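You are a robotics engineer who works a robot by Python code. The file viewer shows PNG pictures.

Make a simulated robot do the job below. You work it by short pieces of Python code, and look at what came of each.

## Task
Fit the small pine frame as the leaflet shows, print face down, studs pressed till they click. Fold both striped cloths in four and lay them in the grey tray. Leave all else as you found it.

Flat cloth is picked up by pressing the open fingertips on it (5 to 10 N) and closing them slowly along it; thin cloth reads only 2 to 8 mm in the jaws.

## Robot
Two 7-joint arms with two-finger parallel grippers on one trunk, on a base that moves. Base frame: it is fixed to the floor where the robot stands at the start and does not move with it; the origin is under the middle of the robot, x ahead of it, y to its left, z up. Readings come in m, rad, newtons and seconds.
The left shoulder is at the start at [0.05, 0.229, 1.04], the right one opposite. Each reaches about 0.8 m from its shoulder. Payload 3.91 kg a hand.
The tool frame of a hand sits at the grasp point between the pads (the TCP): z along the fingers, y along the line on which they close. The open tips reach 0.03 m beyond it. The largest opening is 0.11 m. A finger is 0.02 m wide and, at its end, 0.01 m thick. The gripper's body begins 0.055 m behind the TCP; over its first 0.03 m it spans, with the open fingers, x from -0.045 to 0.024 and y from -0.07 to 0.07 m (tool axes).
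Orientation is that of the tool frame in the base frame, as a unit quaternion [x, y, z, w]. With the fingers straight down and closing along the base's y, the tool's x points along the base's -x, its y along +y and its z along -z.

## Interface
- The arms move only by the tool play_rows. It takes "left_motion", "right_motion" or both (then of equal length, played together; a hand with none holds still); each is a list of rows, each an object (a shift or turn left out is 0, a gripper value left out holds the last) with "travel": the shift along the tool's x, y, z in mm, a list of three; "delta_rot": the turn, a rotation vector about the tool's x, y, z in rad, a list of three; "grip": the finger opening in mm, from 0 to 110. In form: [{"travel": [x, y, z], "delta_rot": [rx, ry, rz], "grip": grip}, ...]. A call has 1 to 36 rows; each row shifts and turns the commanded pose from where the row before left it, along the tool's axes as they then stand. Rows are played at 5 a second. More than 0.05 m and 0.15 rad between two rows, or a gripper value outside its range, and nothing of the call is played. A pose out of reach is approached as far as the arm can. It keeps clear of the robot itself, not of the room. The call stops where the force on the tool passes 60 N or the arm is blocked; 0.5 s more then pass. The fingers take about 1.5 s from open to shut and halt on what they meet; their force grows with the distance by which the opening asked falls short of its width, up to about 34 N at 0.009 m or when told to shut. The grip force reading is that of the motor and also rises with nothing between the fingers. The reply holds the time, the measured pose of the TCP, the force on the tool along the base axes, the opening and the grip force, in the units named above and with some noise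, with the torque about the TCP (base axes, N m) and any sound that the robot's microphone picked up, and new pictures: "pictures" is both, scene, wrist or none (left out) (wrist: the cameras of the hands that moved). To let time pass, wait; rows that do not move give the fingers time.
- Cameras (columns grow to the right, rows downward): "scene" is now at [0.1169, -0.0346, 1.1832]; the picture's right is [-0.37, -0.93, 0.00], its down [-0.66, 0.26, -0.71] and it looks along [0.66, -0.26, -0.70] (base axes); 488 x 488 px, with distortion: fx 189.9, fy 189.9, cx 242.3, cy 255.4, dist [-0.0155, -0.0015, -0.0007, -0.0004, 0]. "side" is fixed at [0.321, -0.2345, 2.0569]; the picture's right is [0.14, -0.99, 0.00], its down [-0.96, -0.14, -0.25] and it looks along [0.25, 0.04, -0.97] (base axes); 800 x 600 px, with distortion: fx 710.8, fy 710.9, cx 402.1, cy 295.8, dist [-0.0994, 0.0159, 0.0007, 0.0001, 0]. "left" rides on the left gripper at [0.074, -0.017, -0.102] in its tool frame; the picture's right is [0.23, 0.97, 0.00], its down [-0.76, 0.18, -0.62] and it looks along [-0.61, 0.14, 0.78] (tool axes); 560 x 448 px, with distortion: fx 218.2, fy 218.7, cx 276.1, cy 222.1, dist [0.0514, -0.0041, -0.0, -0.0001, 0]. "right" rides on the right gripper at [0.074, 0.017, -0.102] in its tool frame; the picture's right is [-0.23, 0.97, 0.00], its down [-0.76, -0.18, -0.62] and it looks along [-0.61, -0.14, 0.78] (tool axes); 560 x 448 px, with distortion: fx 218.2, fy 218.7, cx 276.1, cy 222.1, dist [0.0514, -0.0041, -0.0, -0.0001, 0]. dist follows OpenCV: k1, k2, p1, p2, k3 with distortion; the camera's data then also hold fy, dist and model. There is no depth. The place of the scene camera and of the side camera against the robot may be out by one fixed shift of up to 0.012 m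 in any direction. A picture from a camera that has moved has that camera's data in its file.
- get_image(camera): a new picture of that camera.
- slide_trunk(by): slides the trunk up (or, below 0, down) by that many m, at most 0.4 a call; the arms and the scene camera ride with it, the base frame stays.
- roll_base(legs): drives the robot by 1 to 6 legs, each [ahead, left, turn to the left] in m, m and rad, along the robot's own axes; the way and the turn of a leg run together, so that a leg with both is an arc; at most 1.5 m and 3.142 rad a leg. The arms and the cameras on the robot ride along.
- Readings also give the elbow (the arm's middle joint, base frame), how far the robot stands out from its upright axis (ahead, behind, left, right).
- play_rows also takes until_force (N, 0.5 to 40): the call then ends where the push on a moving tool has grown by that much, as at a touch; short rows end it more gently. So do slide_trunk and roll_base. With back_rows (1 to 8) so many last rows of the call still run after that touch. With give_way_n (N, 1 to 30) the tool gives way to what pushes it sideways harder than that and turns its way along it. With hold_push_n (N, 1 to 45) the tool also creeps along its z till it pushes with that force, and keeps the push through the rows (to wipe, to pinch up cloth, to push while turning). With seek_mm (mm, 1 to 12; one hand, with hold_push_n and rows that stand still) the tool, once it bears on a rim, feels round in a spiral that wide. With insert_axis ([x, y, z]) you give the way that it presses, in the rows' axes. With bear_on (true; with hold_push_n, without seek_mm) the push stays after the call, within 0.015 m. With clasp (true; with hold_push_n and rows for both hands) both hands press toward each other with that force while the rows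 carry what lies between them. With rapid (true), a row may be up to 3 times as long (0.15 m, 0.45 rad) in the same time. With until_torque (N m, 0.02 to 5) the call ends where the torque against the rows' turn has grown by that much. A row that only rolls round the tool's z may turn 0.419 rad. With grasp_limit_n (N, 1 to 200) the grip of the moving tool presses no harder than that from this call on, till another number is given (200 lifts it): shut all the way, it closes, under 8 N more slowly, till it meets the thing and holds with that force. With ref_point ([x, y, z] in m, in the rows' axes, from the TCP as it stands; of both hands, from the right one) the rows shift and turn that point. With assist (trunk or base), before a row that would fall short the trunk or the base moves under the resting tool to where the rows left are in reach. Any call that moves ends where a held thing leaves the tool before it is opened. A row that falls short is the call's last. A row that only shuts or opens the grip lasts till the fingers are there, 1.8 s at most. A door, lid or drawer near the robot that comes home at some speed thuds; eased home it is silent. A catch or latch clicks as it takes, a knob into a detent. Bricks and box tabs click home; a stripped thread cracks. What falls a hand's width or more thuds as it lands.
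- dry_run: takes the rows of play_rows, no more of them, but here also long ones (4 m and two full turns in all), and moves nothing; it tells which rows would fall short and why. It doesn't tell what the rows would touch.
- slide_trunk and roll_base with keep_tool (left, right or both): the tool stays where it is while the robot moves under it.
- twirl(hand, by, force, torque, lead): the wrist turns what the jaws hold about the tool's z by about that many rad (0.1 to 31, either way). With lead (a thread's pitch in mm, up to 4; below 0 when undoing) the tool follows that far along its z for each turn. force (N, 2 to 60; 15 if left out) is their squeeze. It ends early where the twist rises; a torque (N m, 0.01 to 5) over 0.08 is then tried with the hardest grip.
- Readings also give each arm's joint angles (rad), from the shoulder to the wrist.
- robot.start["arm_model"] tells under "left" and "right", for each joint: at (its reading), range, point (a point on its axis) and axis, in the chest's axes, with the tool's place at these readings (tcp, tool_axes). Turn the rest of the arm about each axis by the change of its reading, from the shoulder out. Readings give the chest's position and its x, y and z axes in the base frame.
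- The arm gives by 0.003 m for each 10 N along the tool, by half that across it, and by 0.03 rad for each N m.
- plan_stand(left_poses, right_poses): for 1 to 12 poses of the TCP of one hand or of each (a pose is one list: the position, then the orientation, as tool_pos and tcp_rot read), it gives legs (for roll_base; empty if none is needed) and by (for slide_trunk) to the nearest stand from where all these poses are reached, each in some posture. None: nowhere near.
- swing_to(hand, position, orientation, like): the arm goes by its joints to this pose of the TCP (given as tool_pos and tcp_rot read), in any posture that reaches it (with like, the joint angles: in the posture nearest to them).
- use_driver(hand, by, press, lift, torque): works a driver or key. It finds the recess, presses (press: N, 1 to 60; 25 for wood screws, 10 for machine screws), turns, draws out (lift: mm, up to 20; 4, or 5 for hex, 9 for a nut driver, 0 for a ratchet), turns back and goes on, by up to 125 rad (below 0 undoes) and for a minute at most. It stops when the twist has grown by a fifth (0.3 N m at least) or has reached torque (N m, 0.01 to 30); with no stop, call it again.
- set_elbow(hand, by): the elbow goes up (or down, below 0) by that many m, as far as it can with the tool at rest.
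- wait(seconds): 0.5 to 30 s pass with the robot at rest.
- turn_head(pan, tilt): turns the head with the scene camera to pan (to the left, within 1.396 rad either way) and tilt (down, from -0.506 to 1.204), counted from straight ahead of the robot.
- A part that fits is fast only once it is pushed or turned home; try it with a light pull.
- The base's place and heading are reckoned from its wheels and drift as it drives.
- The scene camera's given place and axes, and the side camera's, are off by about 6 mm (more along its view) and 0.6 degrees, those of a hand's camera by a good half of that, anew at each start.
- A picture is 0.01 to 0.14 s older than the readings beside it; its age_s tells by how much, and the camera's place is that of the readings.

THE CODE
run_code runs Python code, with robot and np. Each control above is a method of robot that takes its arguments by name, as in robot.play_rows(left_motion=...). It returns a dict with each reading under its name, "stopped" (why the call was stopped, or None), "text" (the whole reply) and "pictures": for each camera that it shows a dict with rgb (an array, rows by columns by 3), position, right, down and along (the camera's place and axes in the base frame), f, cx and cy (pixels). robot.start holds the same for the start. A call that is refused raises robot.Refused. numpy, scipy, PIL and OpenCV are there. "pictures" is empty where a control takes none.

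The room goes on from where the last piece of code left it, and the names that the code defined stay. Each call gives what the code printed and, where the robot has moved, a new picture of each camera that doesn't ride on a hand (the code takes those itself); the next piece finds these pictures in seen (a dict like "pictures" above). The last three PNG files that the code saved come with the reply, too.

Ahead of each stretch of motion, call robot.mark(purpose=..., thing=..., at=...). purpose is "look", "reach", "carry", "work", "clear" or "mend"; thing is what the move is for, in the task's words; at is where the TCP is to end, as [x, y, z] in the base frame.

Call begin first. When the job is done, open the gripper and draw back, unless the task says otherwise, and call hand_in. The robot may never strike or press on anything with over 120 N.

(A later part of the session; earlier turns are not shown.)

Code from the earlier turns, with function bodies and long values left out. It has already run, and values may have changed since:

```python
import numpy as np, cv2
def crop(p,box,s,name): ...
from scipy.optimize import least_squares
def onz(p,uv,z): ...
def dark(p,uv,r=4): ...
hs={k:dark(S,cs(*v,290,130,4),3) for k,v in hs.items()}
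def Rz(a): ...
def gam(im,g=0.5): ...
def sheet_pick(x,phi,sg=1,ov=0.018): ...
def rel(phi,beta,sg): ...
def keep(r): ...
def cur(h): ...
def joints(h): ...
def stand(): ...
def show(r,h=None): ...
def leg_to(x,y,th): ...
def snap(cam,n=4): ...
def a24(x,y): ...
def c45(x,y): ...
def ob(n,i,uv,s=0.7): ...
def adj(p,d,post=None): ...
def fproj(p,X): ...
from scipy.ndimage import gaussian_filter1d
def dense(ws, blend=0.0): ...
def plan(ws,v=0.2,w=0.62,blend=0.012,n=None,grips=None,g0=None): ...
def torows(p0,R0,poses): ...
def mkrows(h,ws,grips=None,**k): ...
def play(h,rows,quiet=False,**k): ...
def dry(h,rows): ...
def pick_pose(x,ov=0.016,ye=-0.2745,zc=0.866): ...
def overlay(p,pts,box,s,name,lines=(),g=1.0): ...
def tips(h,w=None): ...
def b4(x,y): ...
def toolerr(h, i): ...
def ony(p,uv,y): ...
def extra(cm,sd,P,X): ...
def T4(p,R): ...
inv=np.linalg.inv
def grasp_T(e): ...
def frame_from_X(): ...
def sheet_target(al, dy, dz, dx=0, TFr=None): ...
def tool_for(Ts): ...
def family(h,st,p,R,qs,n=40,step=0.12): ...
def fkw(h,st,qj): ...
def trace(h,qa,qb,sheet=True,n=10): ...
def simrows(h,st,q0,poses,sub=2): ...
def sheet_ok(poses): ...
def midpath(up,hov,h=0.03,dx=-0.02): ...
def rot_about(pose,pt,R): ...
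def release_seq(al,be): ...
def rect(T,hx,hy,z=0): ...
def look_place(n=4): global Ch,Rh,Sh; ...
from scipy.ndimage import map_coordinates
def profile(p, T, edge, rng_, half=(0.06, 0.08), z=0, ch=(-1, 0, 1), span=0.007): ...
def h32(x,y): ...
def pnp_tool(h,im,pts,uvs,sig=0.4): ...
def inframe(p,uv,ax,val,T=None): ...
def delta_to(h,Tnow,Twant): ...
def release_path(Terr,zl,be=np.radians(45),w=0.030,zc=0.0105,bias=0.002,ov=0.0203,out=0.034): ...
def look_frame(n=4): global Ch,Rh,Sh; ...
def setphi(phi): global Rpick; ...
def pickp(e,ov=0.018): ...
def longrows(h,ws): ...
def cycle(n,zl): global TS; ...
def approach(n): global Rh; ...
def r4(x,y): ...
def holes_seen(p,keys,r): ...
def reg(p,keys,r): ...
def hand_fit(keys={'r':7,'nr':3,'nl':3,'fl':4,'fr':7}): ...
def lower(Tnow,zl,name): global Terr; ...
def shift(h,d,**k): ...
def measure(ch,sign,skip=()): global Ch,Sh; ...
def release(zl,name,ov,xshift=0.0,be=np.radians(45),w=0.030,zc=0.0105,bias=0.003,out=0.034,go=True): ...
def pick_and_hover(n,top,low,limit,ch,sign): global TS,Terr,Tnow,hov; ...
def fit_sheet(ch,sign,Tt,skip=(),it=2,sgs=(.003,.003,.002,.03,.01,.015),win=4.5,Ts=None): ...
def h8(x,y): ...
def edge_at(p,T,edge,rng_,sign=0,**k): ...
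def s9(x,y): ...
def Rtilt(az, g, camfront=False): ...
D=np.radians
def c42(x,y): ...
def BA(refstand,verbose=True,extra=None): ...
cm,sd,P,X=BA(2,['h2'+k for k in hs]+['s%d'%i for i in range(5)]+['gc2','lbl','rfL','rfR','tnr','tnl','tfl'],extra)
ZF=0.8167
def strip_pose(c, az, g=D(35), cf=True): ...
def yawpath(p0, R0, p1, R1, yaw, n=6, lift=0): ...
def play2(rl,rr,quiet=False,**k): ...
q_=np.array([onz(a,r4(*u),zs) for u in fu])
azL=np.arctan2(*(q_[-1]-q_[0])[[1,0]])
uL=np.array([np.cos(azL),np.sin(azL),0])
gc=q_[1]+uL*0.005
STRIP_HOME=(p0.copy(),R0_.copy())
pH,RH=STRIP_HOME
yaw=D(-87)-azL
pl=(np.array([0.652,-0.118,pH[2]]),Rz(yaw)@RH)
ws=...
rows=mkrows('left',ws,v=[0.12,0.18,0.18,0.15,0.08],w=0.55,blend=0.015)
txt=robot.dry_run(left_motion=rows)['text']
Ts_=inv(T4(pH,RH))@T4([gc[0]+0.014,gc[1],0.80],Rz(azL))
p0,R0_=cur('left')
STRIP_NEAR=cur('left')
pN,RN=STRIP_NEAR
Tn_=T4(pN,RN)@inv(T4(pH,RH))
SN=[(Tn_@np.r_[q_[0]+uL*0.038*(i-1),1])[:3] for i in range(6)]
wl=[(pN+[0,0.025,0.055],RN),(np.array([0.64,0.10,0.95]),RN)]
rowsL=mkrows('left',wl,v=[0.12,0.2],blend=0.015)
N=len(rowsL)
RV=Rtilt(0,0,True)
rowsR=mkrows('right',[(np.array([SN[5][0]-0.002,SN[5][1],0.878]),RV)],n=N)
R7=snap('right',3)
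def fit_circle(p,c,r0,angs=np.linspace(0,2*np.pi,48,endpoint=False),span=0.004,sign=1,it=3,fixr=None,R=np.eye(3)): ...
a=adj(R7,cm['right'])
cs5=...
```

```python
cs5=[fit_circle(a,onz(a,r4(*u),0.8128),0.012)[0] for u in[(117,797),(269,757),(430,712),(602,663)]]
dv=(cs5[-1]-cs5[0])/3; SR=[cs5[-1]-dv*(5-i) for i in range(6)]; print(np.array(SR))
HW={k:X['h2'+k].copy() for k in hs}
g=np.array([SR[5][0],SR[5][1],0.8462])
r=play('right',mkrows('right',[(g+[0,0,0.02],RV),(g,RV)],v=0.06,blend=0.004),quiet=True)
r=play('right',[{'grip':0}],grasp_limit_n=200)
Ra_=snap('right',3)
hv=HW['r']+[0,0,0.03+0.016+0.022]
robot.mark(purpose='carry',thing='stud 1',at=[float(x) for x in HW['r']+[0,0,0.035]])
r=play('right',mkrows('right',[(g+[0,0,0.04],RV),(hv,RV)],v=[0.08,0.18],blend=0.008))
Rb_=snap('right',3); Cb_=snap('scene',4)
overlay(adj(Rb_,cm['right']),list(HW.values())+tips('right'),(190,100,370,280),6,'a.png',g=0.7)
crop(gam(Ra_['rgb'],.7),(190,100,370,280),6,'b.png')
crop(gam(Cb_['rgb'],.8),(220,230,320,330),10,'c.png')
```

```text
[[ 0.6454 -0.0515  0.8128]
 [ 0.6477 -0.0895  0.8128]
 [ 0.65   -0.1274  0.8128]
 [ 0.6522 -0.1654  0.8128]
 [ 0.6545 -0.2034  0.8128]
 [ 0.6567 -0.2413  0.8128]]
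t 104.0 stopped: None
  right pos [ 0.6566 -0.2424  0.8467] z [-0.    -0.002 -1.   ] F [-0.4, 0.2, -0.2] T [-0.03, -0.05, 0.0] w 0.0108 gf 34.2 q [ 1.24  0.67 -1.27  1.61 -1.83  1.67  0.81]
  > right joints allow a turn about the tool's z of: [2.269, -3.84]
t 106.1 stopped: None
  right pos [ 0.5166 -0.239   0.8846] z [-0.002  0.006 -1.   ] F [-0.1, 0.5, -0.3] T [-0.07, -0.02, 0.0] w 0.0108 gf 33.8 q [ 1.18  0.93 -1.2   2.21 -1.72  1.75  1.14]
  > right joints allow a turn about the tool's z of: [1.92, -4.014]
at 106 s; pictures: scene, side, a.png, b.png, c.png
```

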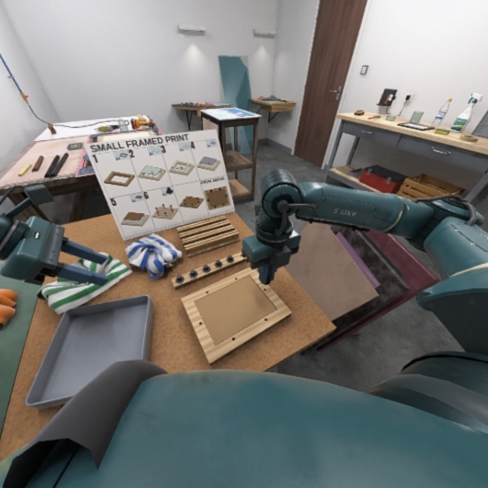

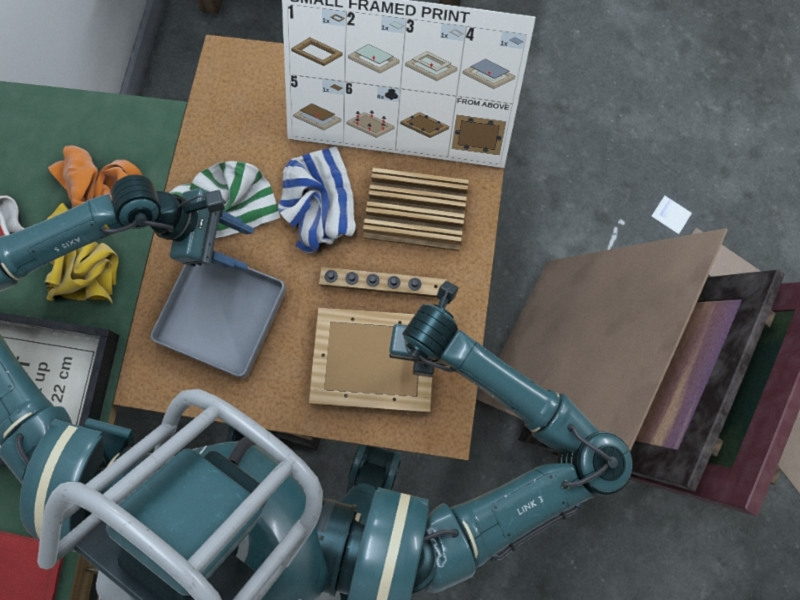

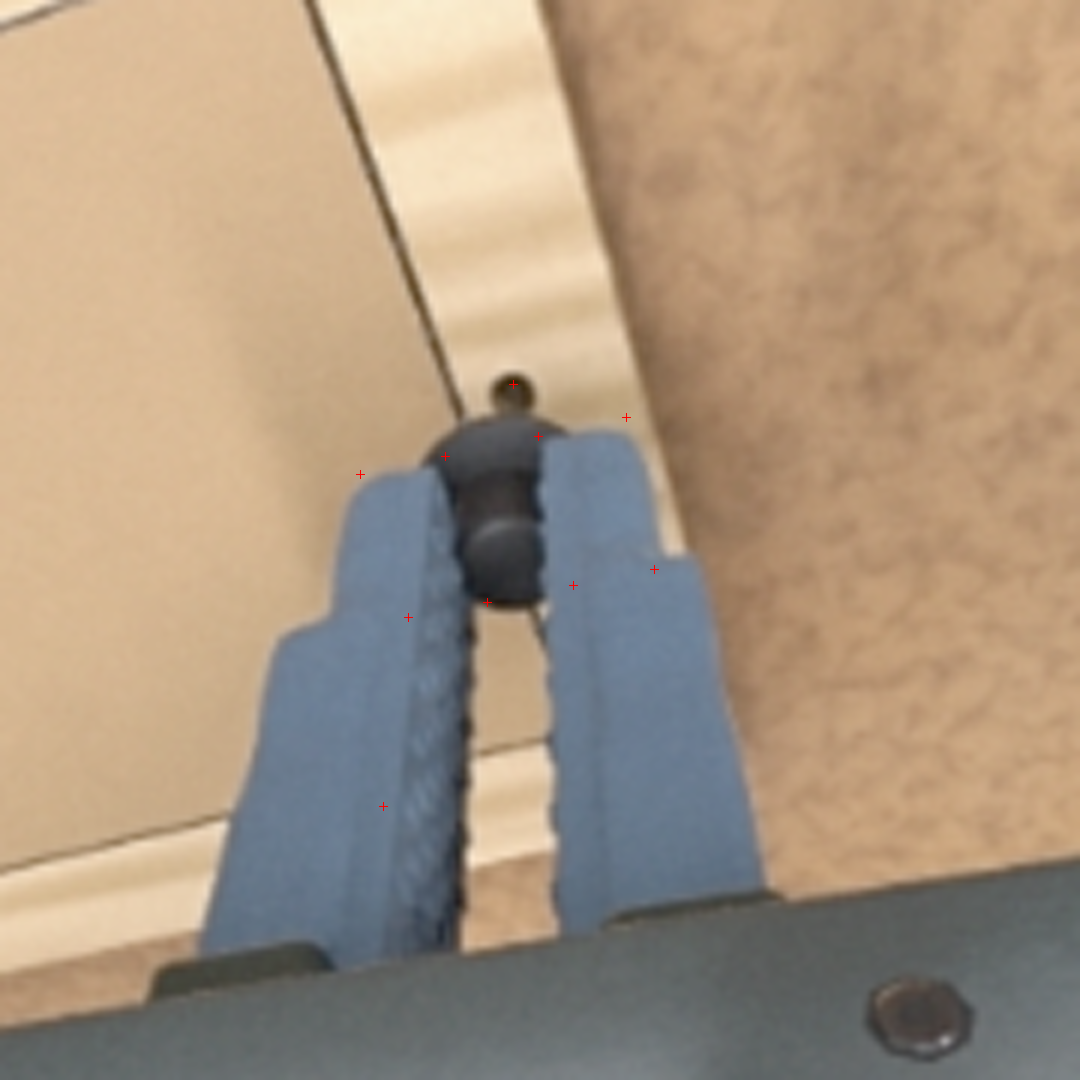

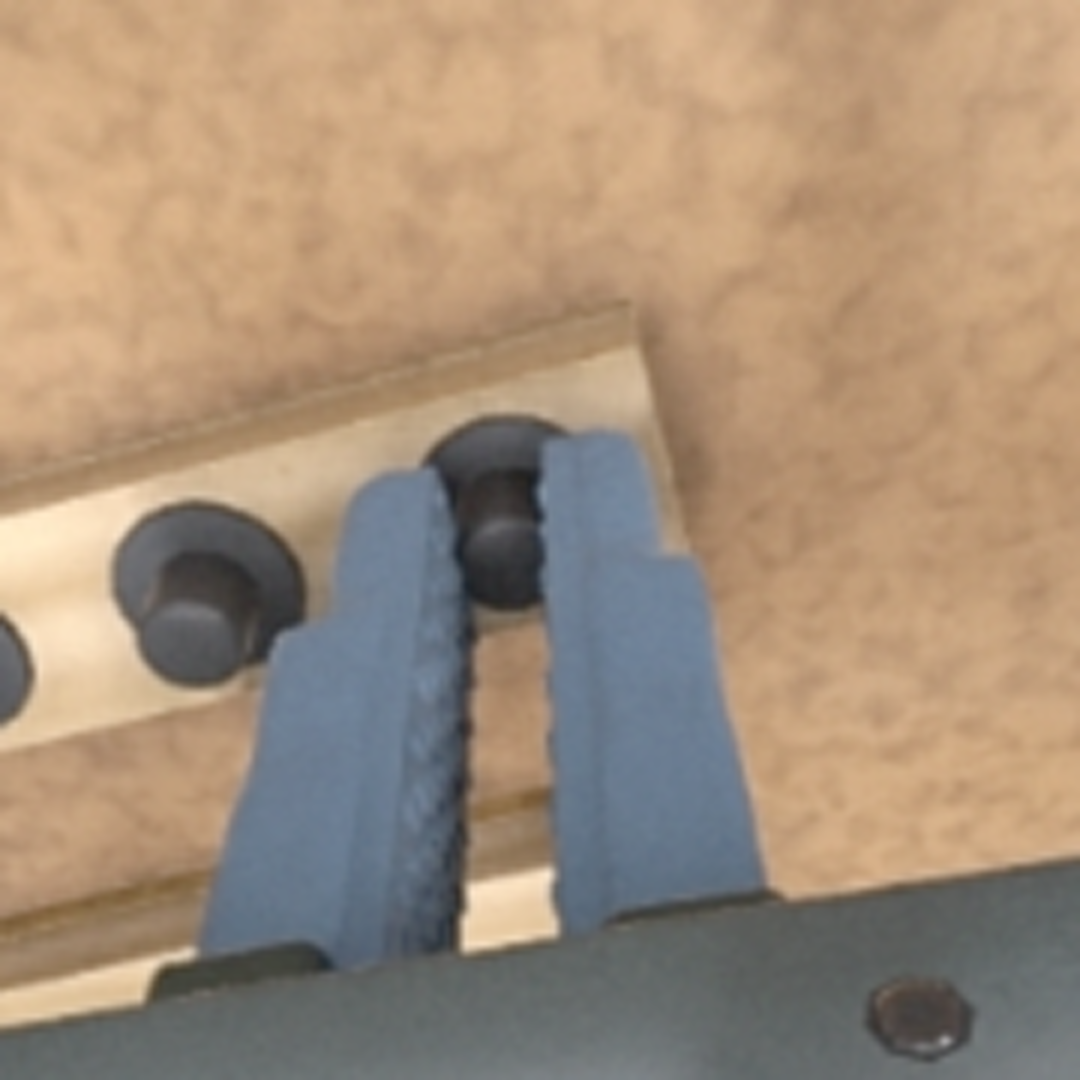

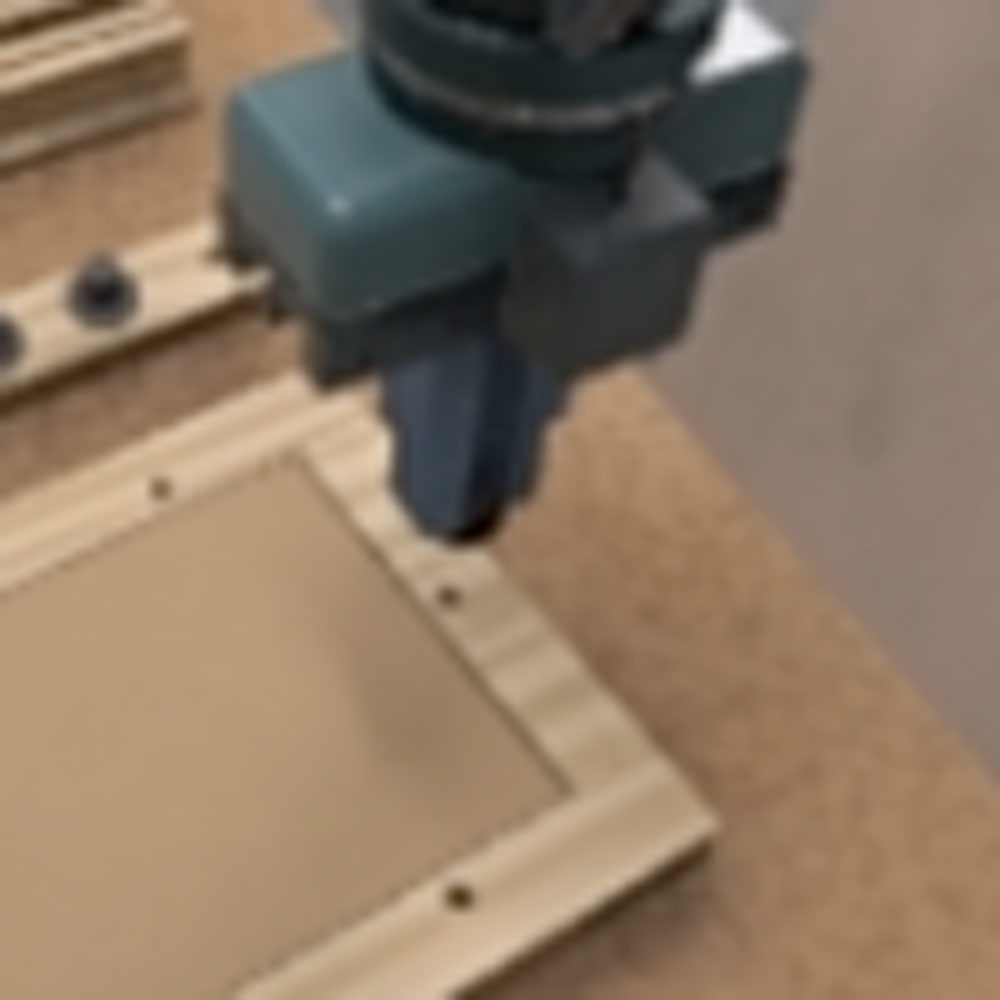

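```python
def stud_in_tool(im):
    a=adj(im,cm['right']); p,R=im['tool']
    c,r_,e=fit_circle(a,p+R@[0,0,0.0335],0.012,angs=np.linspace(-0.55,0.4,20),span=0.003,fixr=0.012,R=R)
    k,rk,ek=fit_circle(a,p+R@[0,0,0.0205],0.0058,angs=np.linspace(np.pi-0.7,np.pi+0.7,16),span=0.003,fixr=0.0058,R=R)
    return R.T@(c-p),R.T@(k-p)
def hole_fit(im,key,others=()):
    a=adj(im,cm['right']); out={}
    for k in (key,)+tuple(others):
        uv=dark(a,fproj(a,HW[k])[0]+([0,-1.5] if k==key else [0,0]),3 if k==key else 5); c=onz(a,uv,ZF)
        angs=np.linspace(-2.3,2.3,30) if k==key else np.linspace(0,2*np.pi,36,endpoint=False)
        c,r_,e=fit_circle(a,c,0.003,angs=angs,span=0.002); out[k]=c; print('  hole',k,c,'r %.4f e %.2f'%(r_,e),((c-HW[k])*1000).round(1))
    z=ZF
    if others:
        s=np.mean([np.linalg.norm(HW[k]-HW[key])/np.linalg.norm(out[k]-out[key]) for k in others]); o=a['position']
        return o+(out[key]-o)*s,out[key]
    return out[key],out[key]
print(stud_in_tool(Rb_),stud_in_tool(Ra_))
h,h0=hole_fit(Rb_,'r',('fr',)); print(h,h0,cur('right')[0])
```

```text
(array([0.0002, 0.0001, 0.0335]), array([-0.0003, -0.0002,  0.0205])) (array([ 0.0001, -0.    ,  0.0335]), array([-0.0003, -0.0004,  0.0205]))
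  hole r [ 0.5155 -0.2385  0.8167] r 0.0032 e 0.04 [-1.5  0.5  0.1]
  hole fr [ 0.5794 -0.1865  0.8167] r 0.0033 e 0.03 [-1.5  0.9 -0.1]
[ 0.5157 -0.2386  0.8173] [ 0.5155 -0.2385  0.8167] [ 0.5166 -0.239   0.8846]
at 106 s; pictures: none, as the robot has not moved
```

```python
def aim(h,s):
    p,R=cur('right'); tip=p+R@[s[0],s[1],0.044]; d=h-tip; d[2]=0; return p,R,d
s,_=stud_in_tool(Rb_); s=np.array([0.0,0.0,0])
p0,R0_,d=aim(h,s); print(d)
robot.mark(purpose='work',thing='stud 1 into its hole',at=[float(x) for x in h+[0,0,0.035]])
z0=h[2]+0.049
r=play('right',mkrows('right',[(p0+d+[0,0,-0.008],R0_),(np.r_[(p0+d)[:2],z0],R0_)],v=0.06,blend=0.003))
p1,R1_=cur('right'); print('left over',aim(h,s)[2])
dd=aim(h,s)[2]; dd=dd if np.linalg.norm(dd)>0.0004 else dd*0
r=play('right',torows(p1,R1_,[(p1+dd+[0,0,-dz],R1_,None) for dz in (0.002,0.005,0.008,0.011,0.014,0.016)]),until_force=6)
print('TCP over hole',cur('right')[0]-h)
Rc_=snap('right',2); crop(gam(Rc_['rgb'],.7),(190,100,370,280),5,'a.png')
```

```text
[-0.0008  0.0001  0.    ]
t 107.2 stopped: None
  right pos [ 0.5164 -0.239   0.8659] z [-0.002  0.006 -1.   ] F [-0.4, 0.4, -0.4] T [-0.05, -0.05, 0.0] w 0.0108 gf 34.1 q [ 1.15  0.94 -1.22  2.2  -1.77  1.71  1.12]
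  > right joints allow a turn about the tool's z of: [1.92, -4.014]
left over [-0.0006  0.0001  0.    ]
t 108.7 stopped: None
  right pos [ 0.5154 -0.2388  0.8522] z [-0.     0.006 -1.   ] F [-1.0, -0.3, 5.4] T [-0.04, 0.0, 0.0] w 0.0108 gf 33.8 q [ 1.12  0.94 -1.24  2.2  -1.81  1.69  1.12]
  > right joints allow a turn about the tool's z of: [1.92, -4.014]
TCP over hole [-0.0003 -0.0002  0.0349]
at 109 s; pictures: scene, side, a.png
```

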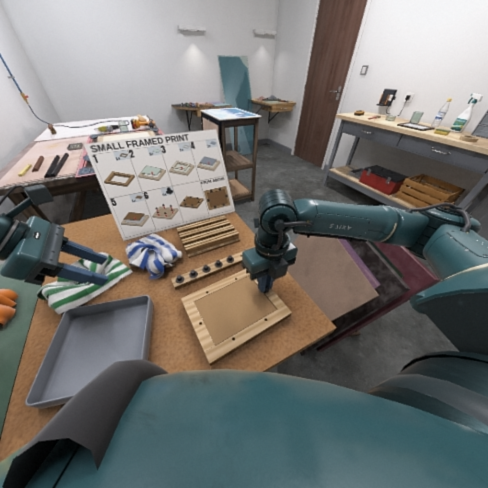

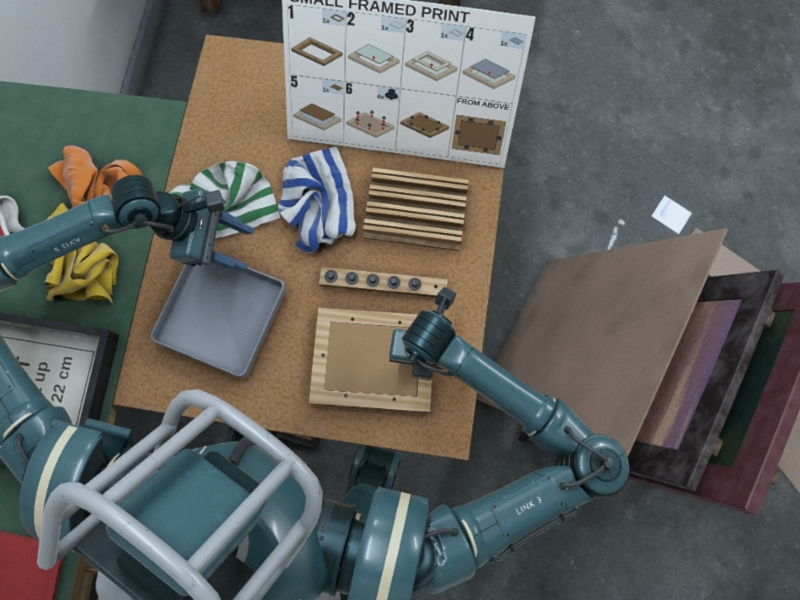

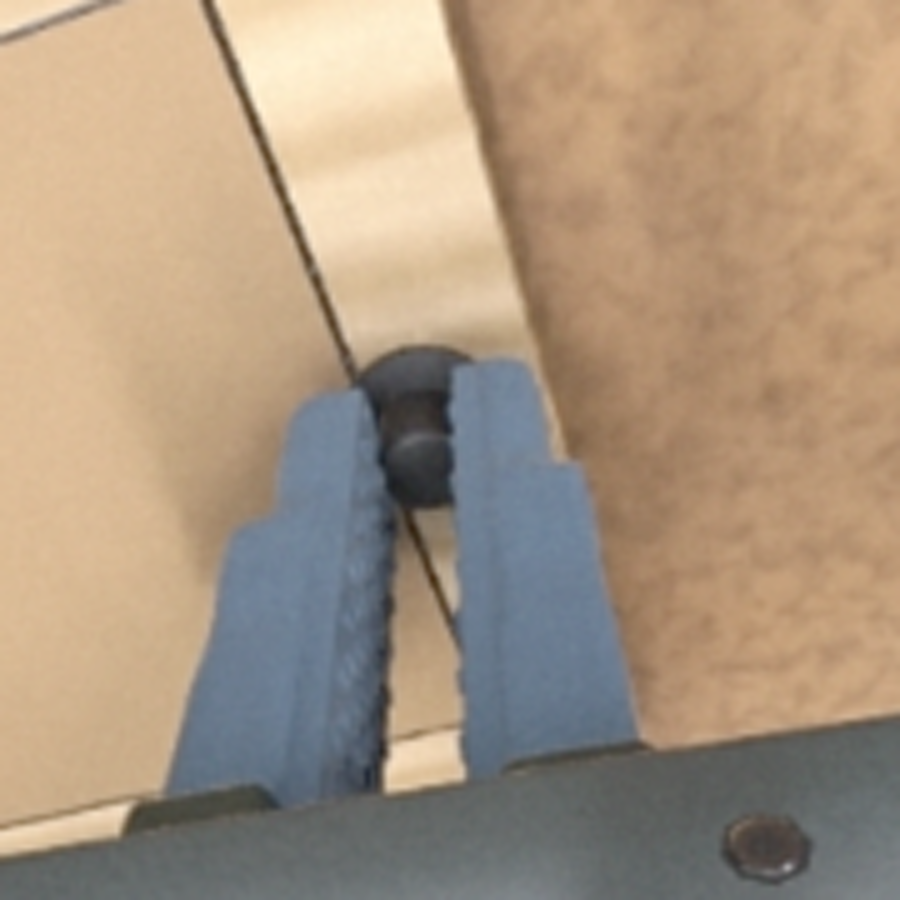

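```python
def clicked(r): return 'click' in r['text'].lower()
for k in range(4):
    r=play('right',[{'travel':[0,0,1.6]},{'travel':[0,0,1.6]}])
    if clicked(r) or r['stopped'] or r['right_force'][2]>42: break
print(r.keys()); print('TCP over hole',cur('right')[0]-h)
Rc_=snap('right',2); crop(gam(Rc_['rgb'],.7),(190,100,370,280),5,'a.png')
```

```text
t 109.3 stopped: None
  right pos [ 0.5155 -0.2388  0.8521] z [ 0.002  0.004 -1.   ] F [-1.6, -0.9, 12.5] T [-0.08, 0.06, 0.0] w 0.0108 gf 33.3 q [ 1.12  0.94 -1.24  2.2  -1.81  1.68  1.12]
  > right joints allow a turn about the tool's z of: [1.92, -4.189]
t 109.9 stopped: None
  right pos [ 0.5154 -0.2391  0.8513] z [-0.     0.004 -1.   ] F [-2.7, -1.8, 17.2] T [-0.11, 0.15, 0.0] w 0.0108 gf 33.7 q [ 1.12  0.94 -1.24  2.2  -1.81  1.68  1.12]
  > right joints allow a turn about the tool's z of: [1.92, -4.189]
  > heard: snap
t 110.6 stopped: None
  right pos [ 0.5154 -0.239   0.8512] z [ 0.004  0.004 -1.   ] F [-3.3, -2.6, 26.4] T [-0.12, 0.15, -0.01] w 0.0108 gf 33.6 q [ 1.11  0.94 -1.24  2.2  -1.81  1.68  1.12]
  > right joints allow a turn about the tool's z of: [1.92, -4.189]
t 111.5 stopped: None
  right pos [ 0.5154 -0.2389  0.8479] z [ 0.006  0.004 -1.   ] F [-3.7, -1.5, 24.7] T [-0.13, 0.05, -0.03] w 0.0113 gf 34.5 q [ 1.11  0.94 -1.24  2.2  -1.82  1.68  1.12]
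  > right joints allow a turn about the tool's z of: [1.92, -4.189]
dict_keys(['stopped', 'text', 'time', 'left_tool_pos', 'left_tcp_rot', 'left_force', 'left_ft_torque', 'left_grip_width', 'left_finger_force', 'left_joint angles', 'left_elbow', 'right_tool_pos', 'right_tcp_rot', 'right_force', 'right_ft_torque', 'right_grip_width', 'right_finger_force', 'right_joint angles', 'right_elbow', "right joints allow a turn about the tool's z of", 'trunk travel left (down, up)', 'robot x, y, heading', 'stands out', 'chest position', 'chest axes', 'head pan, tilt', 'pictures'])
TCP over hole [-0.0003 -0.0003  0.0306]
at 111 s; pictures: scene, side, a.png
```

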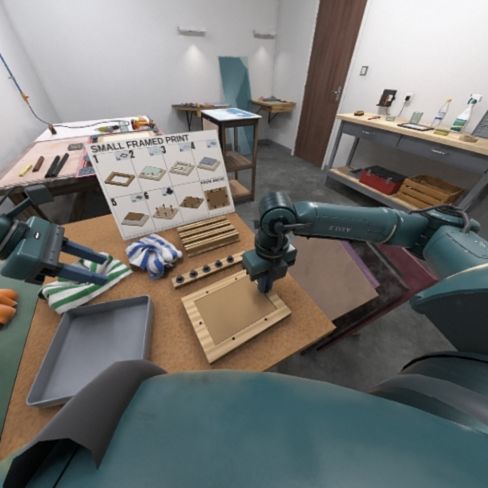

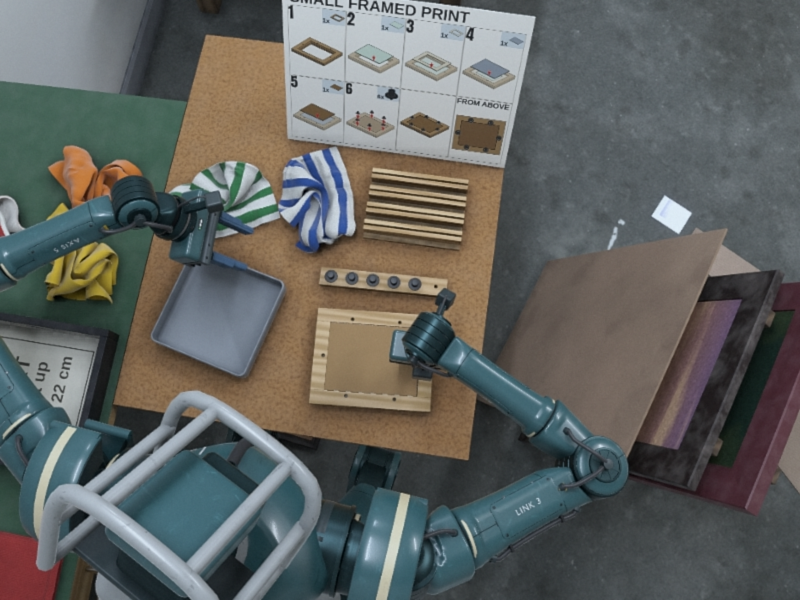

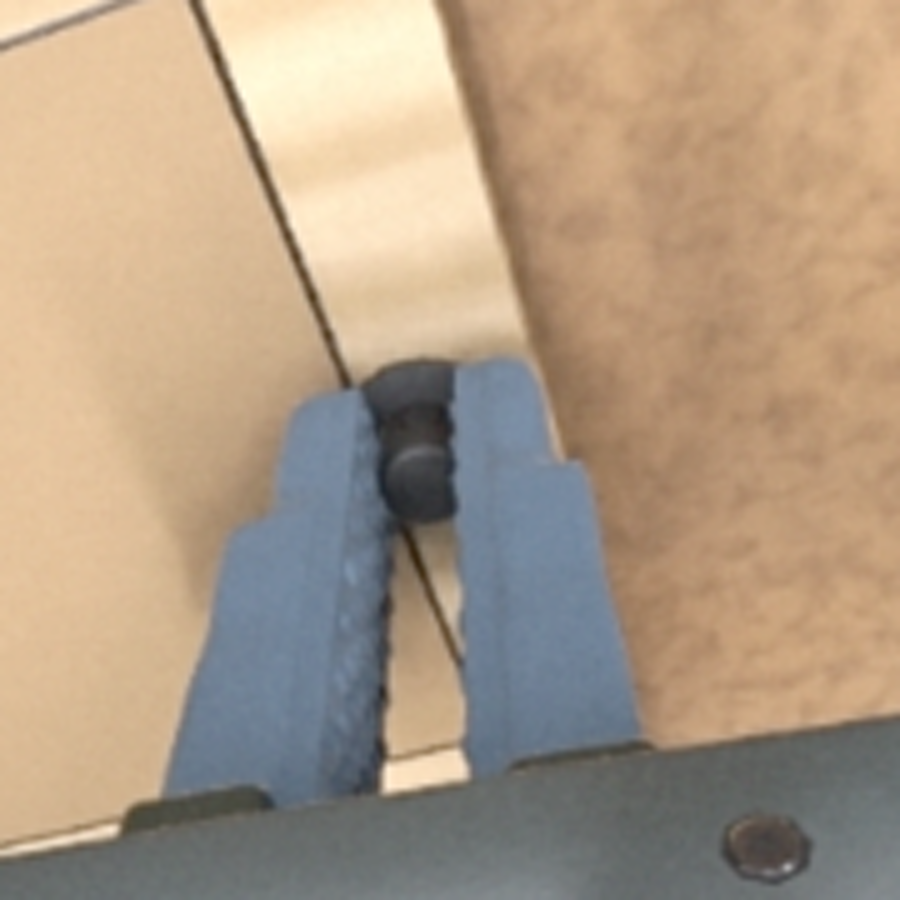

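```python
r=play('right',[{'travel':[0,0,-5]},{'travel':[0,0,-5]},{'travel':[0,0,-2.8]},{},{}])
print('TCP over hole',cur('right')[0]-h)
Rd_=snap('right',2); crop(gam(Rd_['rgb'],.7),(190,100,370,280),5,'a.png')
```

```text
t 112.5 stopped: None
  right pos [ 0.5155 -0.239   0.849 ] z [ 0.006  0.002 -1.   ] F [-0.2, 0.9, -2.7] T [-0.09, -0.1, -0.02] w 0.0112 gf 33.6 q [ 1.13  0.94 -1.26  2.2  -1.82  1.67  1.12]
  > right joints allow a turn about the tool's z of: [1.92, -4.014]
TCP over hole [-0.0002 -0.0004  0.0317]
at 113 s; pictures: scene, side, a.png
```

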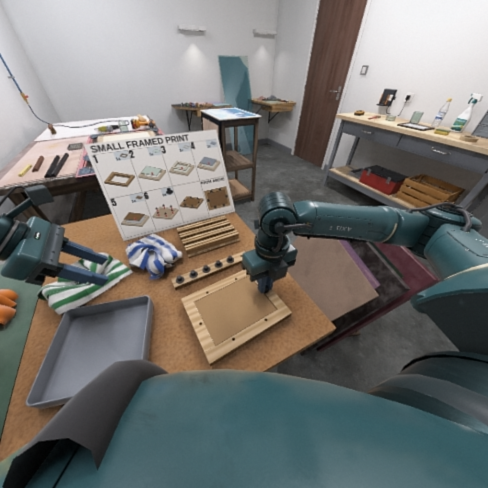

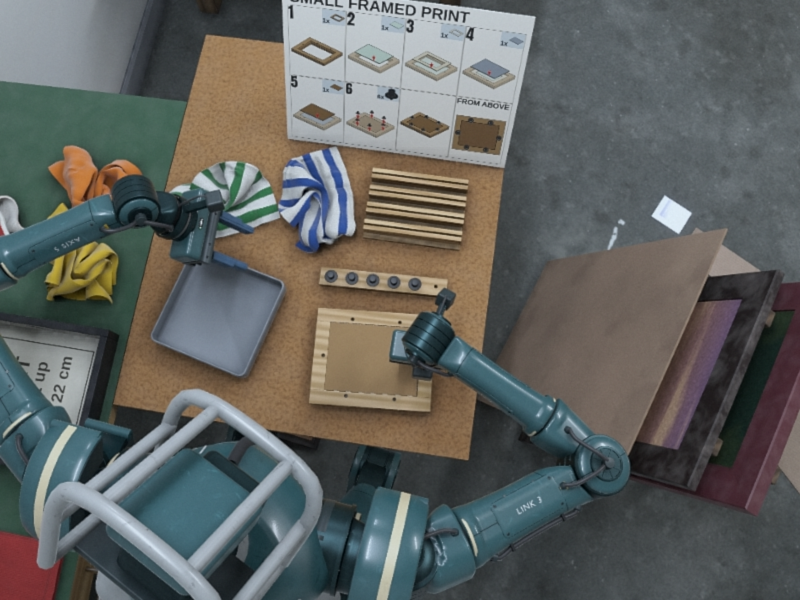

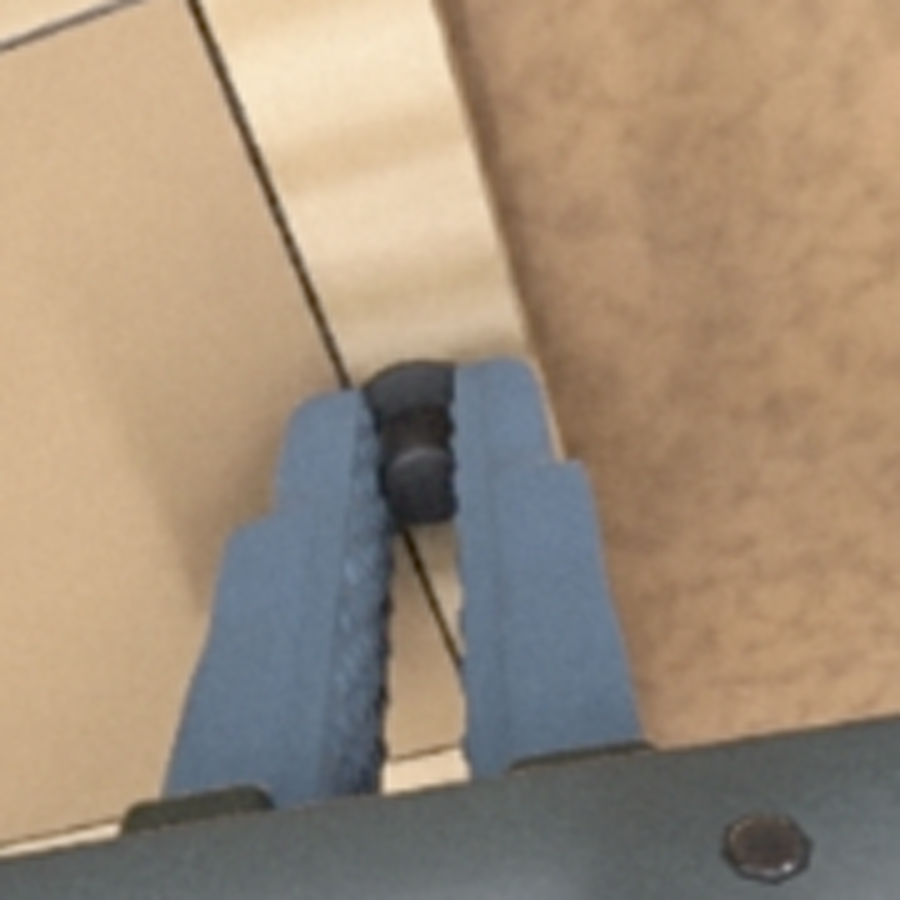

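```python
def heard(r): return [l for l in r['text'].split('\n') if l.startswith('heard')]
def fetch(i,key,num,others):
    global h,Rb_,sv
    g=np.array([SR[i][0],SR[i][1]-0.0003,0.8447]); hv=HW[key]+[-0.001,0.0005,0.0655]
    p0,R0=cur('right')
    txt=robot.dry_run(right_motion=longrows('right',[(p0+[0,0,0.03],RV),(g+[0,0,0.03],RV),(g,RV),(g+[0,0,0.04],RV),(hv,RV),(hv-[0,0,0.04],RV)]))['text']
    assert 'every row' in txt,txt
    robot.mark(purpose='reach',thing='stud %d'%num,at=[float(x) for x in g])
    rows=[{'grip':27}]+mkrows('right',[(np.r_[p0[:2],0.882],RV),(g+[0,0,0.034],RV),(g,RV)],v=[0.12,0.2,0.07],blend=0.007)
    r=play('right',rows,quiet=True); print('at stud',cur('right')[0]-g,r['right_force'],r['stopped'],heard(r))
    assert np.linalg.norm(cur('right')[0]-g)<0.003 and not r['stopped']
    r=play('right',[{'grip':0}],quiet=True); print('grip',r['right_grip_width'],r['right_force'])
    assert 0.009<r['right_grip_width']<0.013
    robot.mark(purpose='carry',thing='stud %d'%num,at=[float(x) for x in HW[key]+[0,0,0.033]])
    r=play('right',mkrows('right',[(cur('right')[0]+[0,0,0.042],RV),(hv,RV)],v=[0.09,0.2],blend=0.007))
    Rb_=snap('right',3); sv=stud_in_tool(Rb_); print('stud in tool',sv)
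    h,h0=hole_fit(Rb_,key,others); print('hole',h,h0)
    overlay(adj(Rb_,cm['right']),[h],(190,100,370,280),4,'a.png',g=0.7)
def insert(h,s,num):
    p0,R0,d=aim(h,s)
    robot.mark(purpose='work',thing='stud %d into its hole'%num,at=[float(x) for x in h+[0,0,0.032]])
    r=play('right',mkrows('right',[(p0+d+[0,0,-0.008],R0),(np.r_[(p0+d)[:2],h[2]+0.0465],R0)],v=0.07,blend=0.003),quiet=True)
    p1,R1=cur('right'); dd=aim(h,s)[2]; print('left over',dd); dd=dd*0.7 if np.linalg.norm(dd)>0.0004 else dd*0
    dzs=(0.002,0.006,0.010,0.0135,0.0155)
    r=play('right',torows(p1,R1,[(p1+dd+[0,0,-dz],R1,None) for dz in dzs]),until_force=7,quiet=True)
    ov=cur('right')[0]-h; print('entered',ov,r['right_force'],r['stopped'],heard(r))
    if ov[2]>0.0355: print('ON THE RIM'); return False
    got=heard(r); cmd=cur('right')[0][2]-r['right_force'][2]*0.0004; k=0
    while not got and r['right_force'][2]<40 and k<6:
        st_=2.2 if k==0 else 1.4; r=play('right',[{'travel':[0,0,st_]}]*(3 if k==0 else 2),quiet=True); k+=1
        got=heard(r); print('  press',cur('right')[0][2]-h[2],r['right_force'],got)
    F=r['right_force'][2]; up=F*0.43+1.9
    r=play('right',[{'travel':[0,0,-up*.45]},{'travel':[0,0,-up*.35]},{'travel':[0,0,-up*.2]},{},{}],quiet=True)
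    print('  pull',cur('right')[0][2]-h[2],r['right_force'],heard(r))
    return bool(got) and r['right_force'][2]<-1.2
fetch(4,'fr',2,())
```

```text
at stud [-0.0005  0.0004  0.0006] [-0.3, 0.2, -0.1] None []
grip 0.0112 [-0.3, 0.1, -0.1]
t 117.4 stopped: None
  right pos [ 0.5794 -0.1876  0.8825] z [-0.002  0.004 -1.   ] F [-0.1, 0.3, -0.2] T [-0.04, -0.01, -0.01] w 0.0112 gf 33.9 q [ 1.24  0.68 -1.24  1.94 -1.77  1.77  1.13]
  > right joints allow a turn about the tool's z of: [1.92, -4.014]
stud in tool (array([-0.0003, -0.0004,  0.0335]), array([-0.0011, -0.0007,  0.0205]))
  hole fr [ 0.5795 -0.1877  0.8167] r 0.0032 e 0.03 [-1.4 -0.3 -0.1]
hole [ 0.5795 -0.1877  0.8167] [ 0.5795 -0.1877  0.8167]
at 117 s; pictures: scene, side, a.png
```

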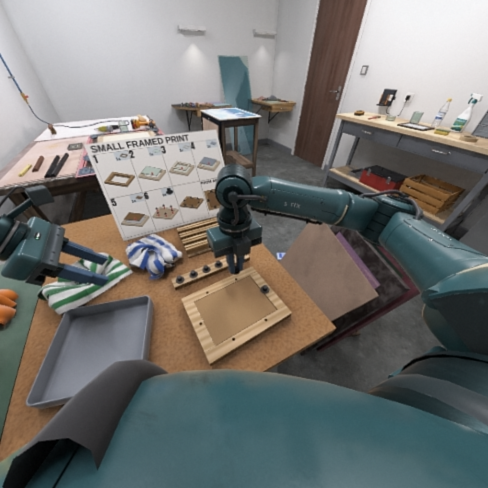

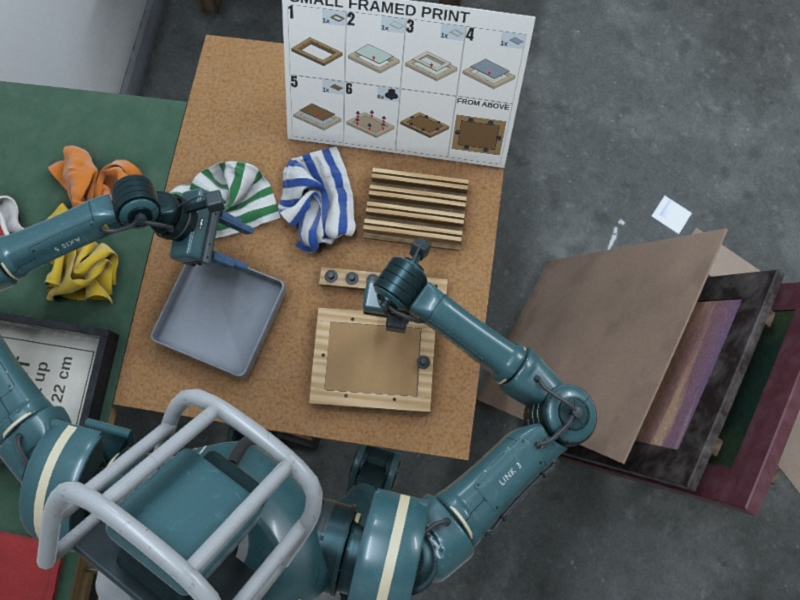

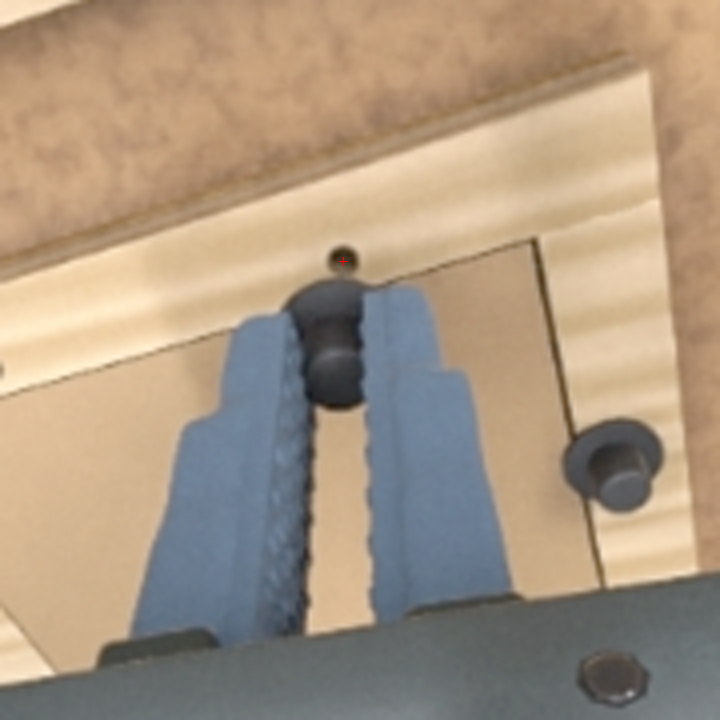

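```python
def stud_in_tool(im,dz=-0.0014):
    a=adj(im,cm['right']); p,R=im['tool']
    c,r_,e=fit_circle(a,p+R@[0,0,0.0335+dz],0.012,angs=np.linspace(-0.55,0.4,20),span=0.003,fixr=0.012,R=R)
    k,rk,ek=fit_circle(a,p+R@[0,0,0.0205+dz],0.0058,angs=np.linspace(np.pi-0.7,np.pi+0.7,16),span=0.003,fixr=0.0058,R=R)
    return R.T@(c-p),R.T@(k-p)
sv=stud_in_tool(Rb_); print(sv)
ok=insert(h,[sv[0][0]-0.0002,0],2); print(ok)
if ok: fetch(3,'nr',3,())
```

```text
(array([ 0.0003, -0.0002,  0.0321]), array([-0.0002, -0.0005,  0.0191]))
left over [-0.0007 -0.0001  0.    ]
entered [0.0002 0.     0.0338] [-0.7, 0.5, 1.1] stopped in row 5 (right hand): the force on the tool changed by as much as was asked; the commanded pose now lies on the row's line, as far along as the tool got []
  press 0.03249999999999997 [-2.9, -0.8, 13.6] ['heard: snap']
  pull 0.03370000000000006 [-0.5, 0.4, -2.3] []
True
at stud [-0.0002  0.0004 -0.0002] [-0.6, 0.4, 0.0] None []
grip 0.0112 [-0.6, 0.5, 0.9]
t 127.8 stopped: None
  right pos [ 0.4436 -0.1988  0.8821] z [-0.004 -0.002 -1.   ] F [-0.5, 0.6, -0.5] T [-0.08, -0.07, 0.0] w 0.0112 gf 33.8 q [ 1.21  0.88 -1.29  2.46 -1.71  1.74  1.46]
  > right joints allow a turn about the tool's z of: [1.571, -4.363]
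stud in tool (array([ 0.0002, -0.    ,  0.0321]), array([-0.0002, -0.0003,  0.0191]))
  hole nr [ 0.4445 -0.1995  0.8167] r 0.0033 e 0.01 [-0.7 -0.4  0. ]
hole [ 0.4445 -0.1995  0.8167] [ 0.4445 -0.1995  0.8167]
at 128 s; pictures: scene, side, a.png
```

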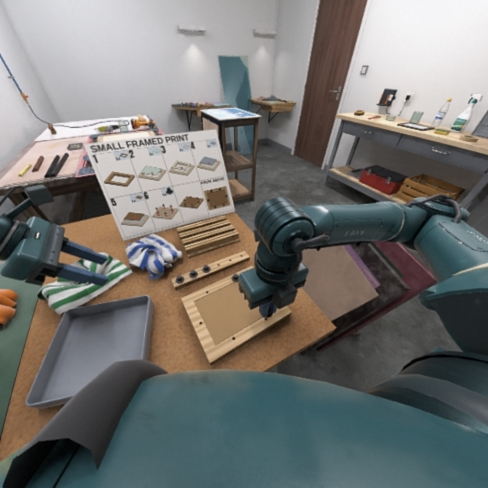

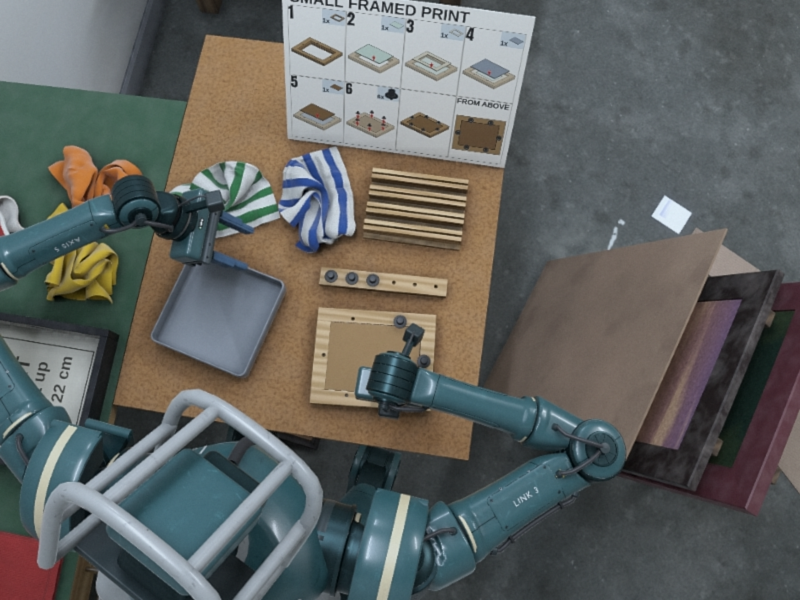

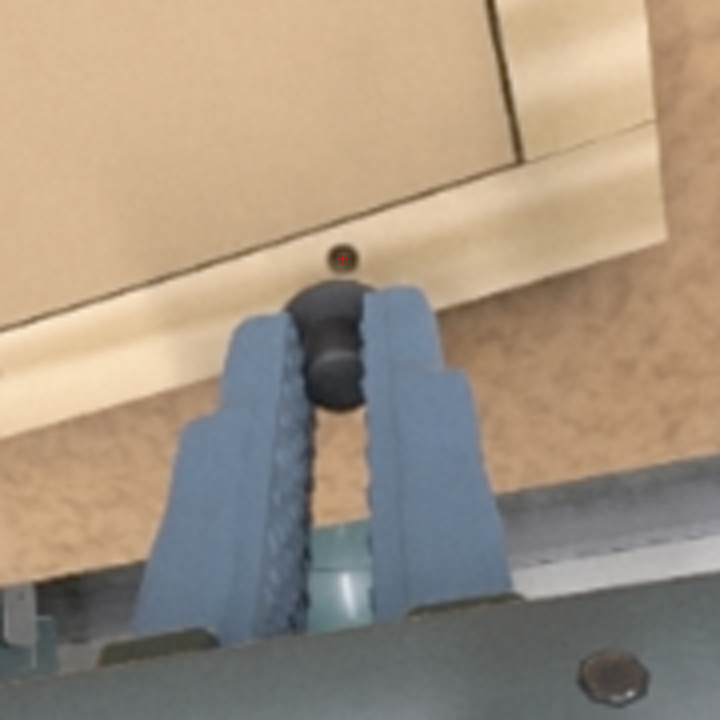

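```python
ok=insert(h,[sv[0][0]-0.0002,0],3); print(ok)
if ok: fetch(2,'nl',4,())
```

```text
left over [-0.0006 -0.0008  0.    ]
entered [ 0.     -0.0002  0.035 ] [-0.4, 0.2, 0.7] stopped in row 5 (right hand): the force on the tool changed by as much as was asked; the commanded pose now lies on the row's line, as far along as the tool got []
  press 0.034700000000000064 [-1.5, -1.2, 16.9] []
  press 0.034499999999999975 [-2.1, -2.0, 23.9] []
  press 0.03190000000000004 [-3.2, -2.1, 23.7] ['heard: snap']
  pull 0.03400000000000003 [-0.3, 0.9, -2.5] []
True
at stud [-0.0003 -0.0001  0.0002] [-0.7, 0.3, -0.2] None []
grip 0.0112 [-0.2, 0.4, -0.3]
t 140.1 stopped: None
  right pos [ 0.4379 -0.1145  0.8822] z [-0.002  0.008 -1.   ] F [-0.7, 0.4, -0.2] T [-0.06, -0.1, 0.0] w 0.0112 gf 34.1 q [ 1.35  0.55 -1.46  2.37 -1.7   1.7   1.73]
  > right joints allow a turn about the tool's z of: [1.222, -4.712]
stud in tool (array([-0.0001,  0.0002,  0.0321]), array([-0.0004, -0.0002,  0.0191]))
  hole nl [ 0.4371 -0.116   0.8167] r 0.0033 e 0.05 [-1.5 -1.  -0. ]
hole [ 0.4371 -0.116   0.8167] [ 0.4371 -0.116   0.8167]
at 140 s; pictures: scene, side, a.png
```

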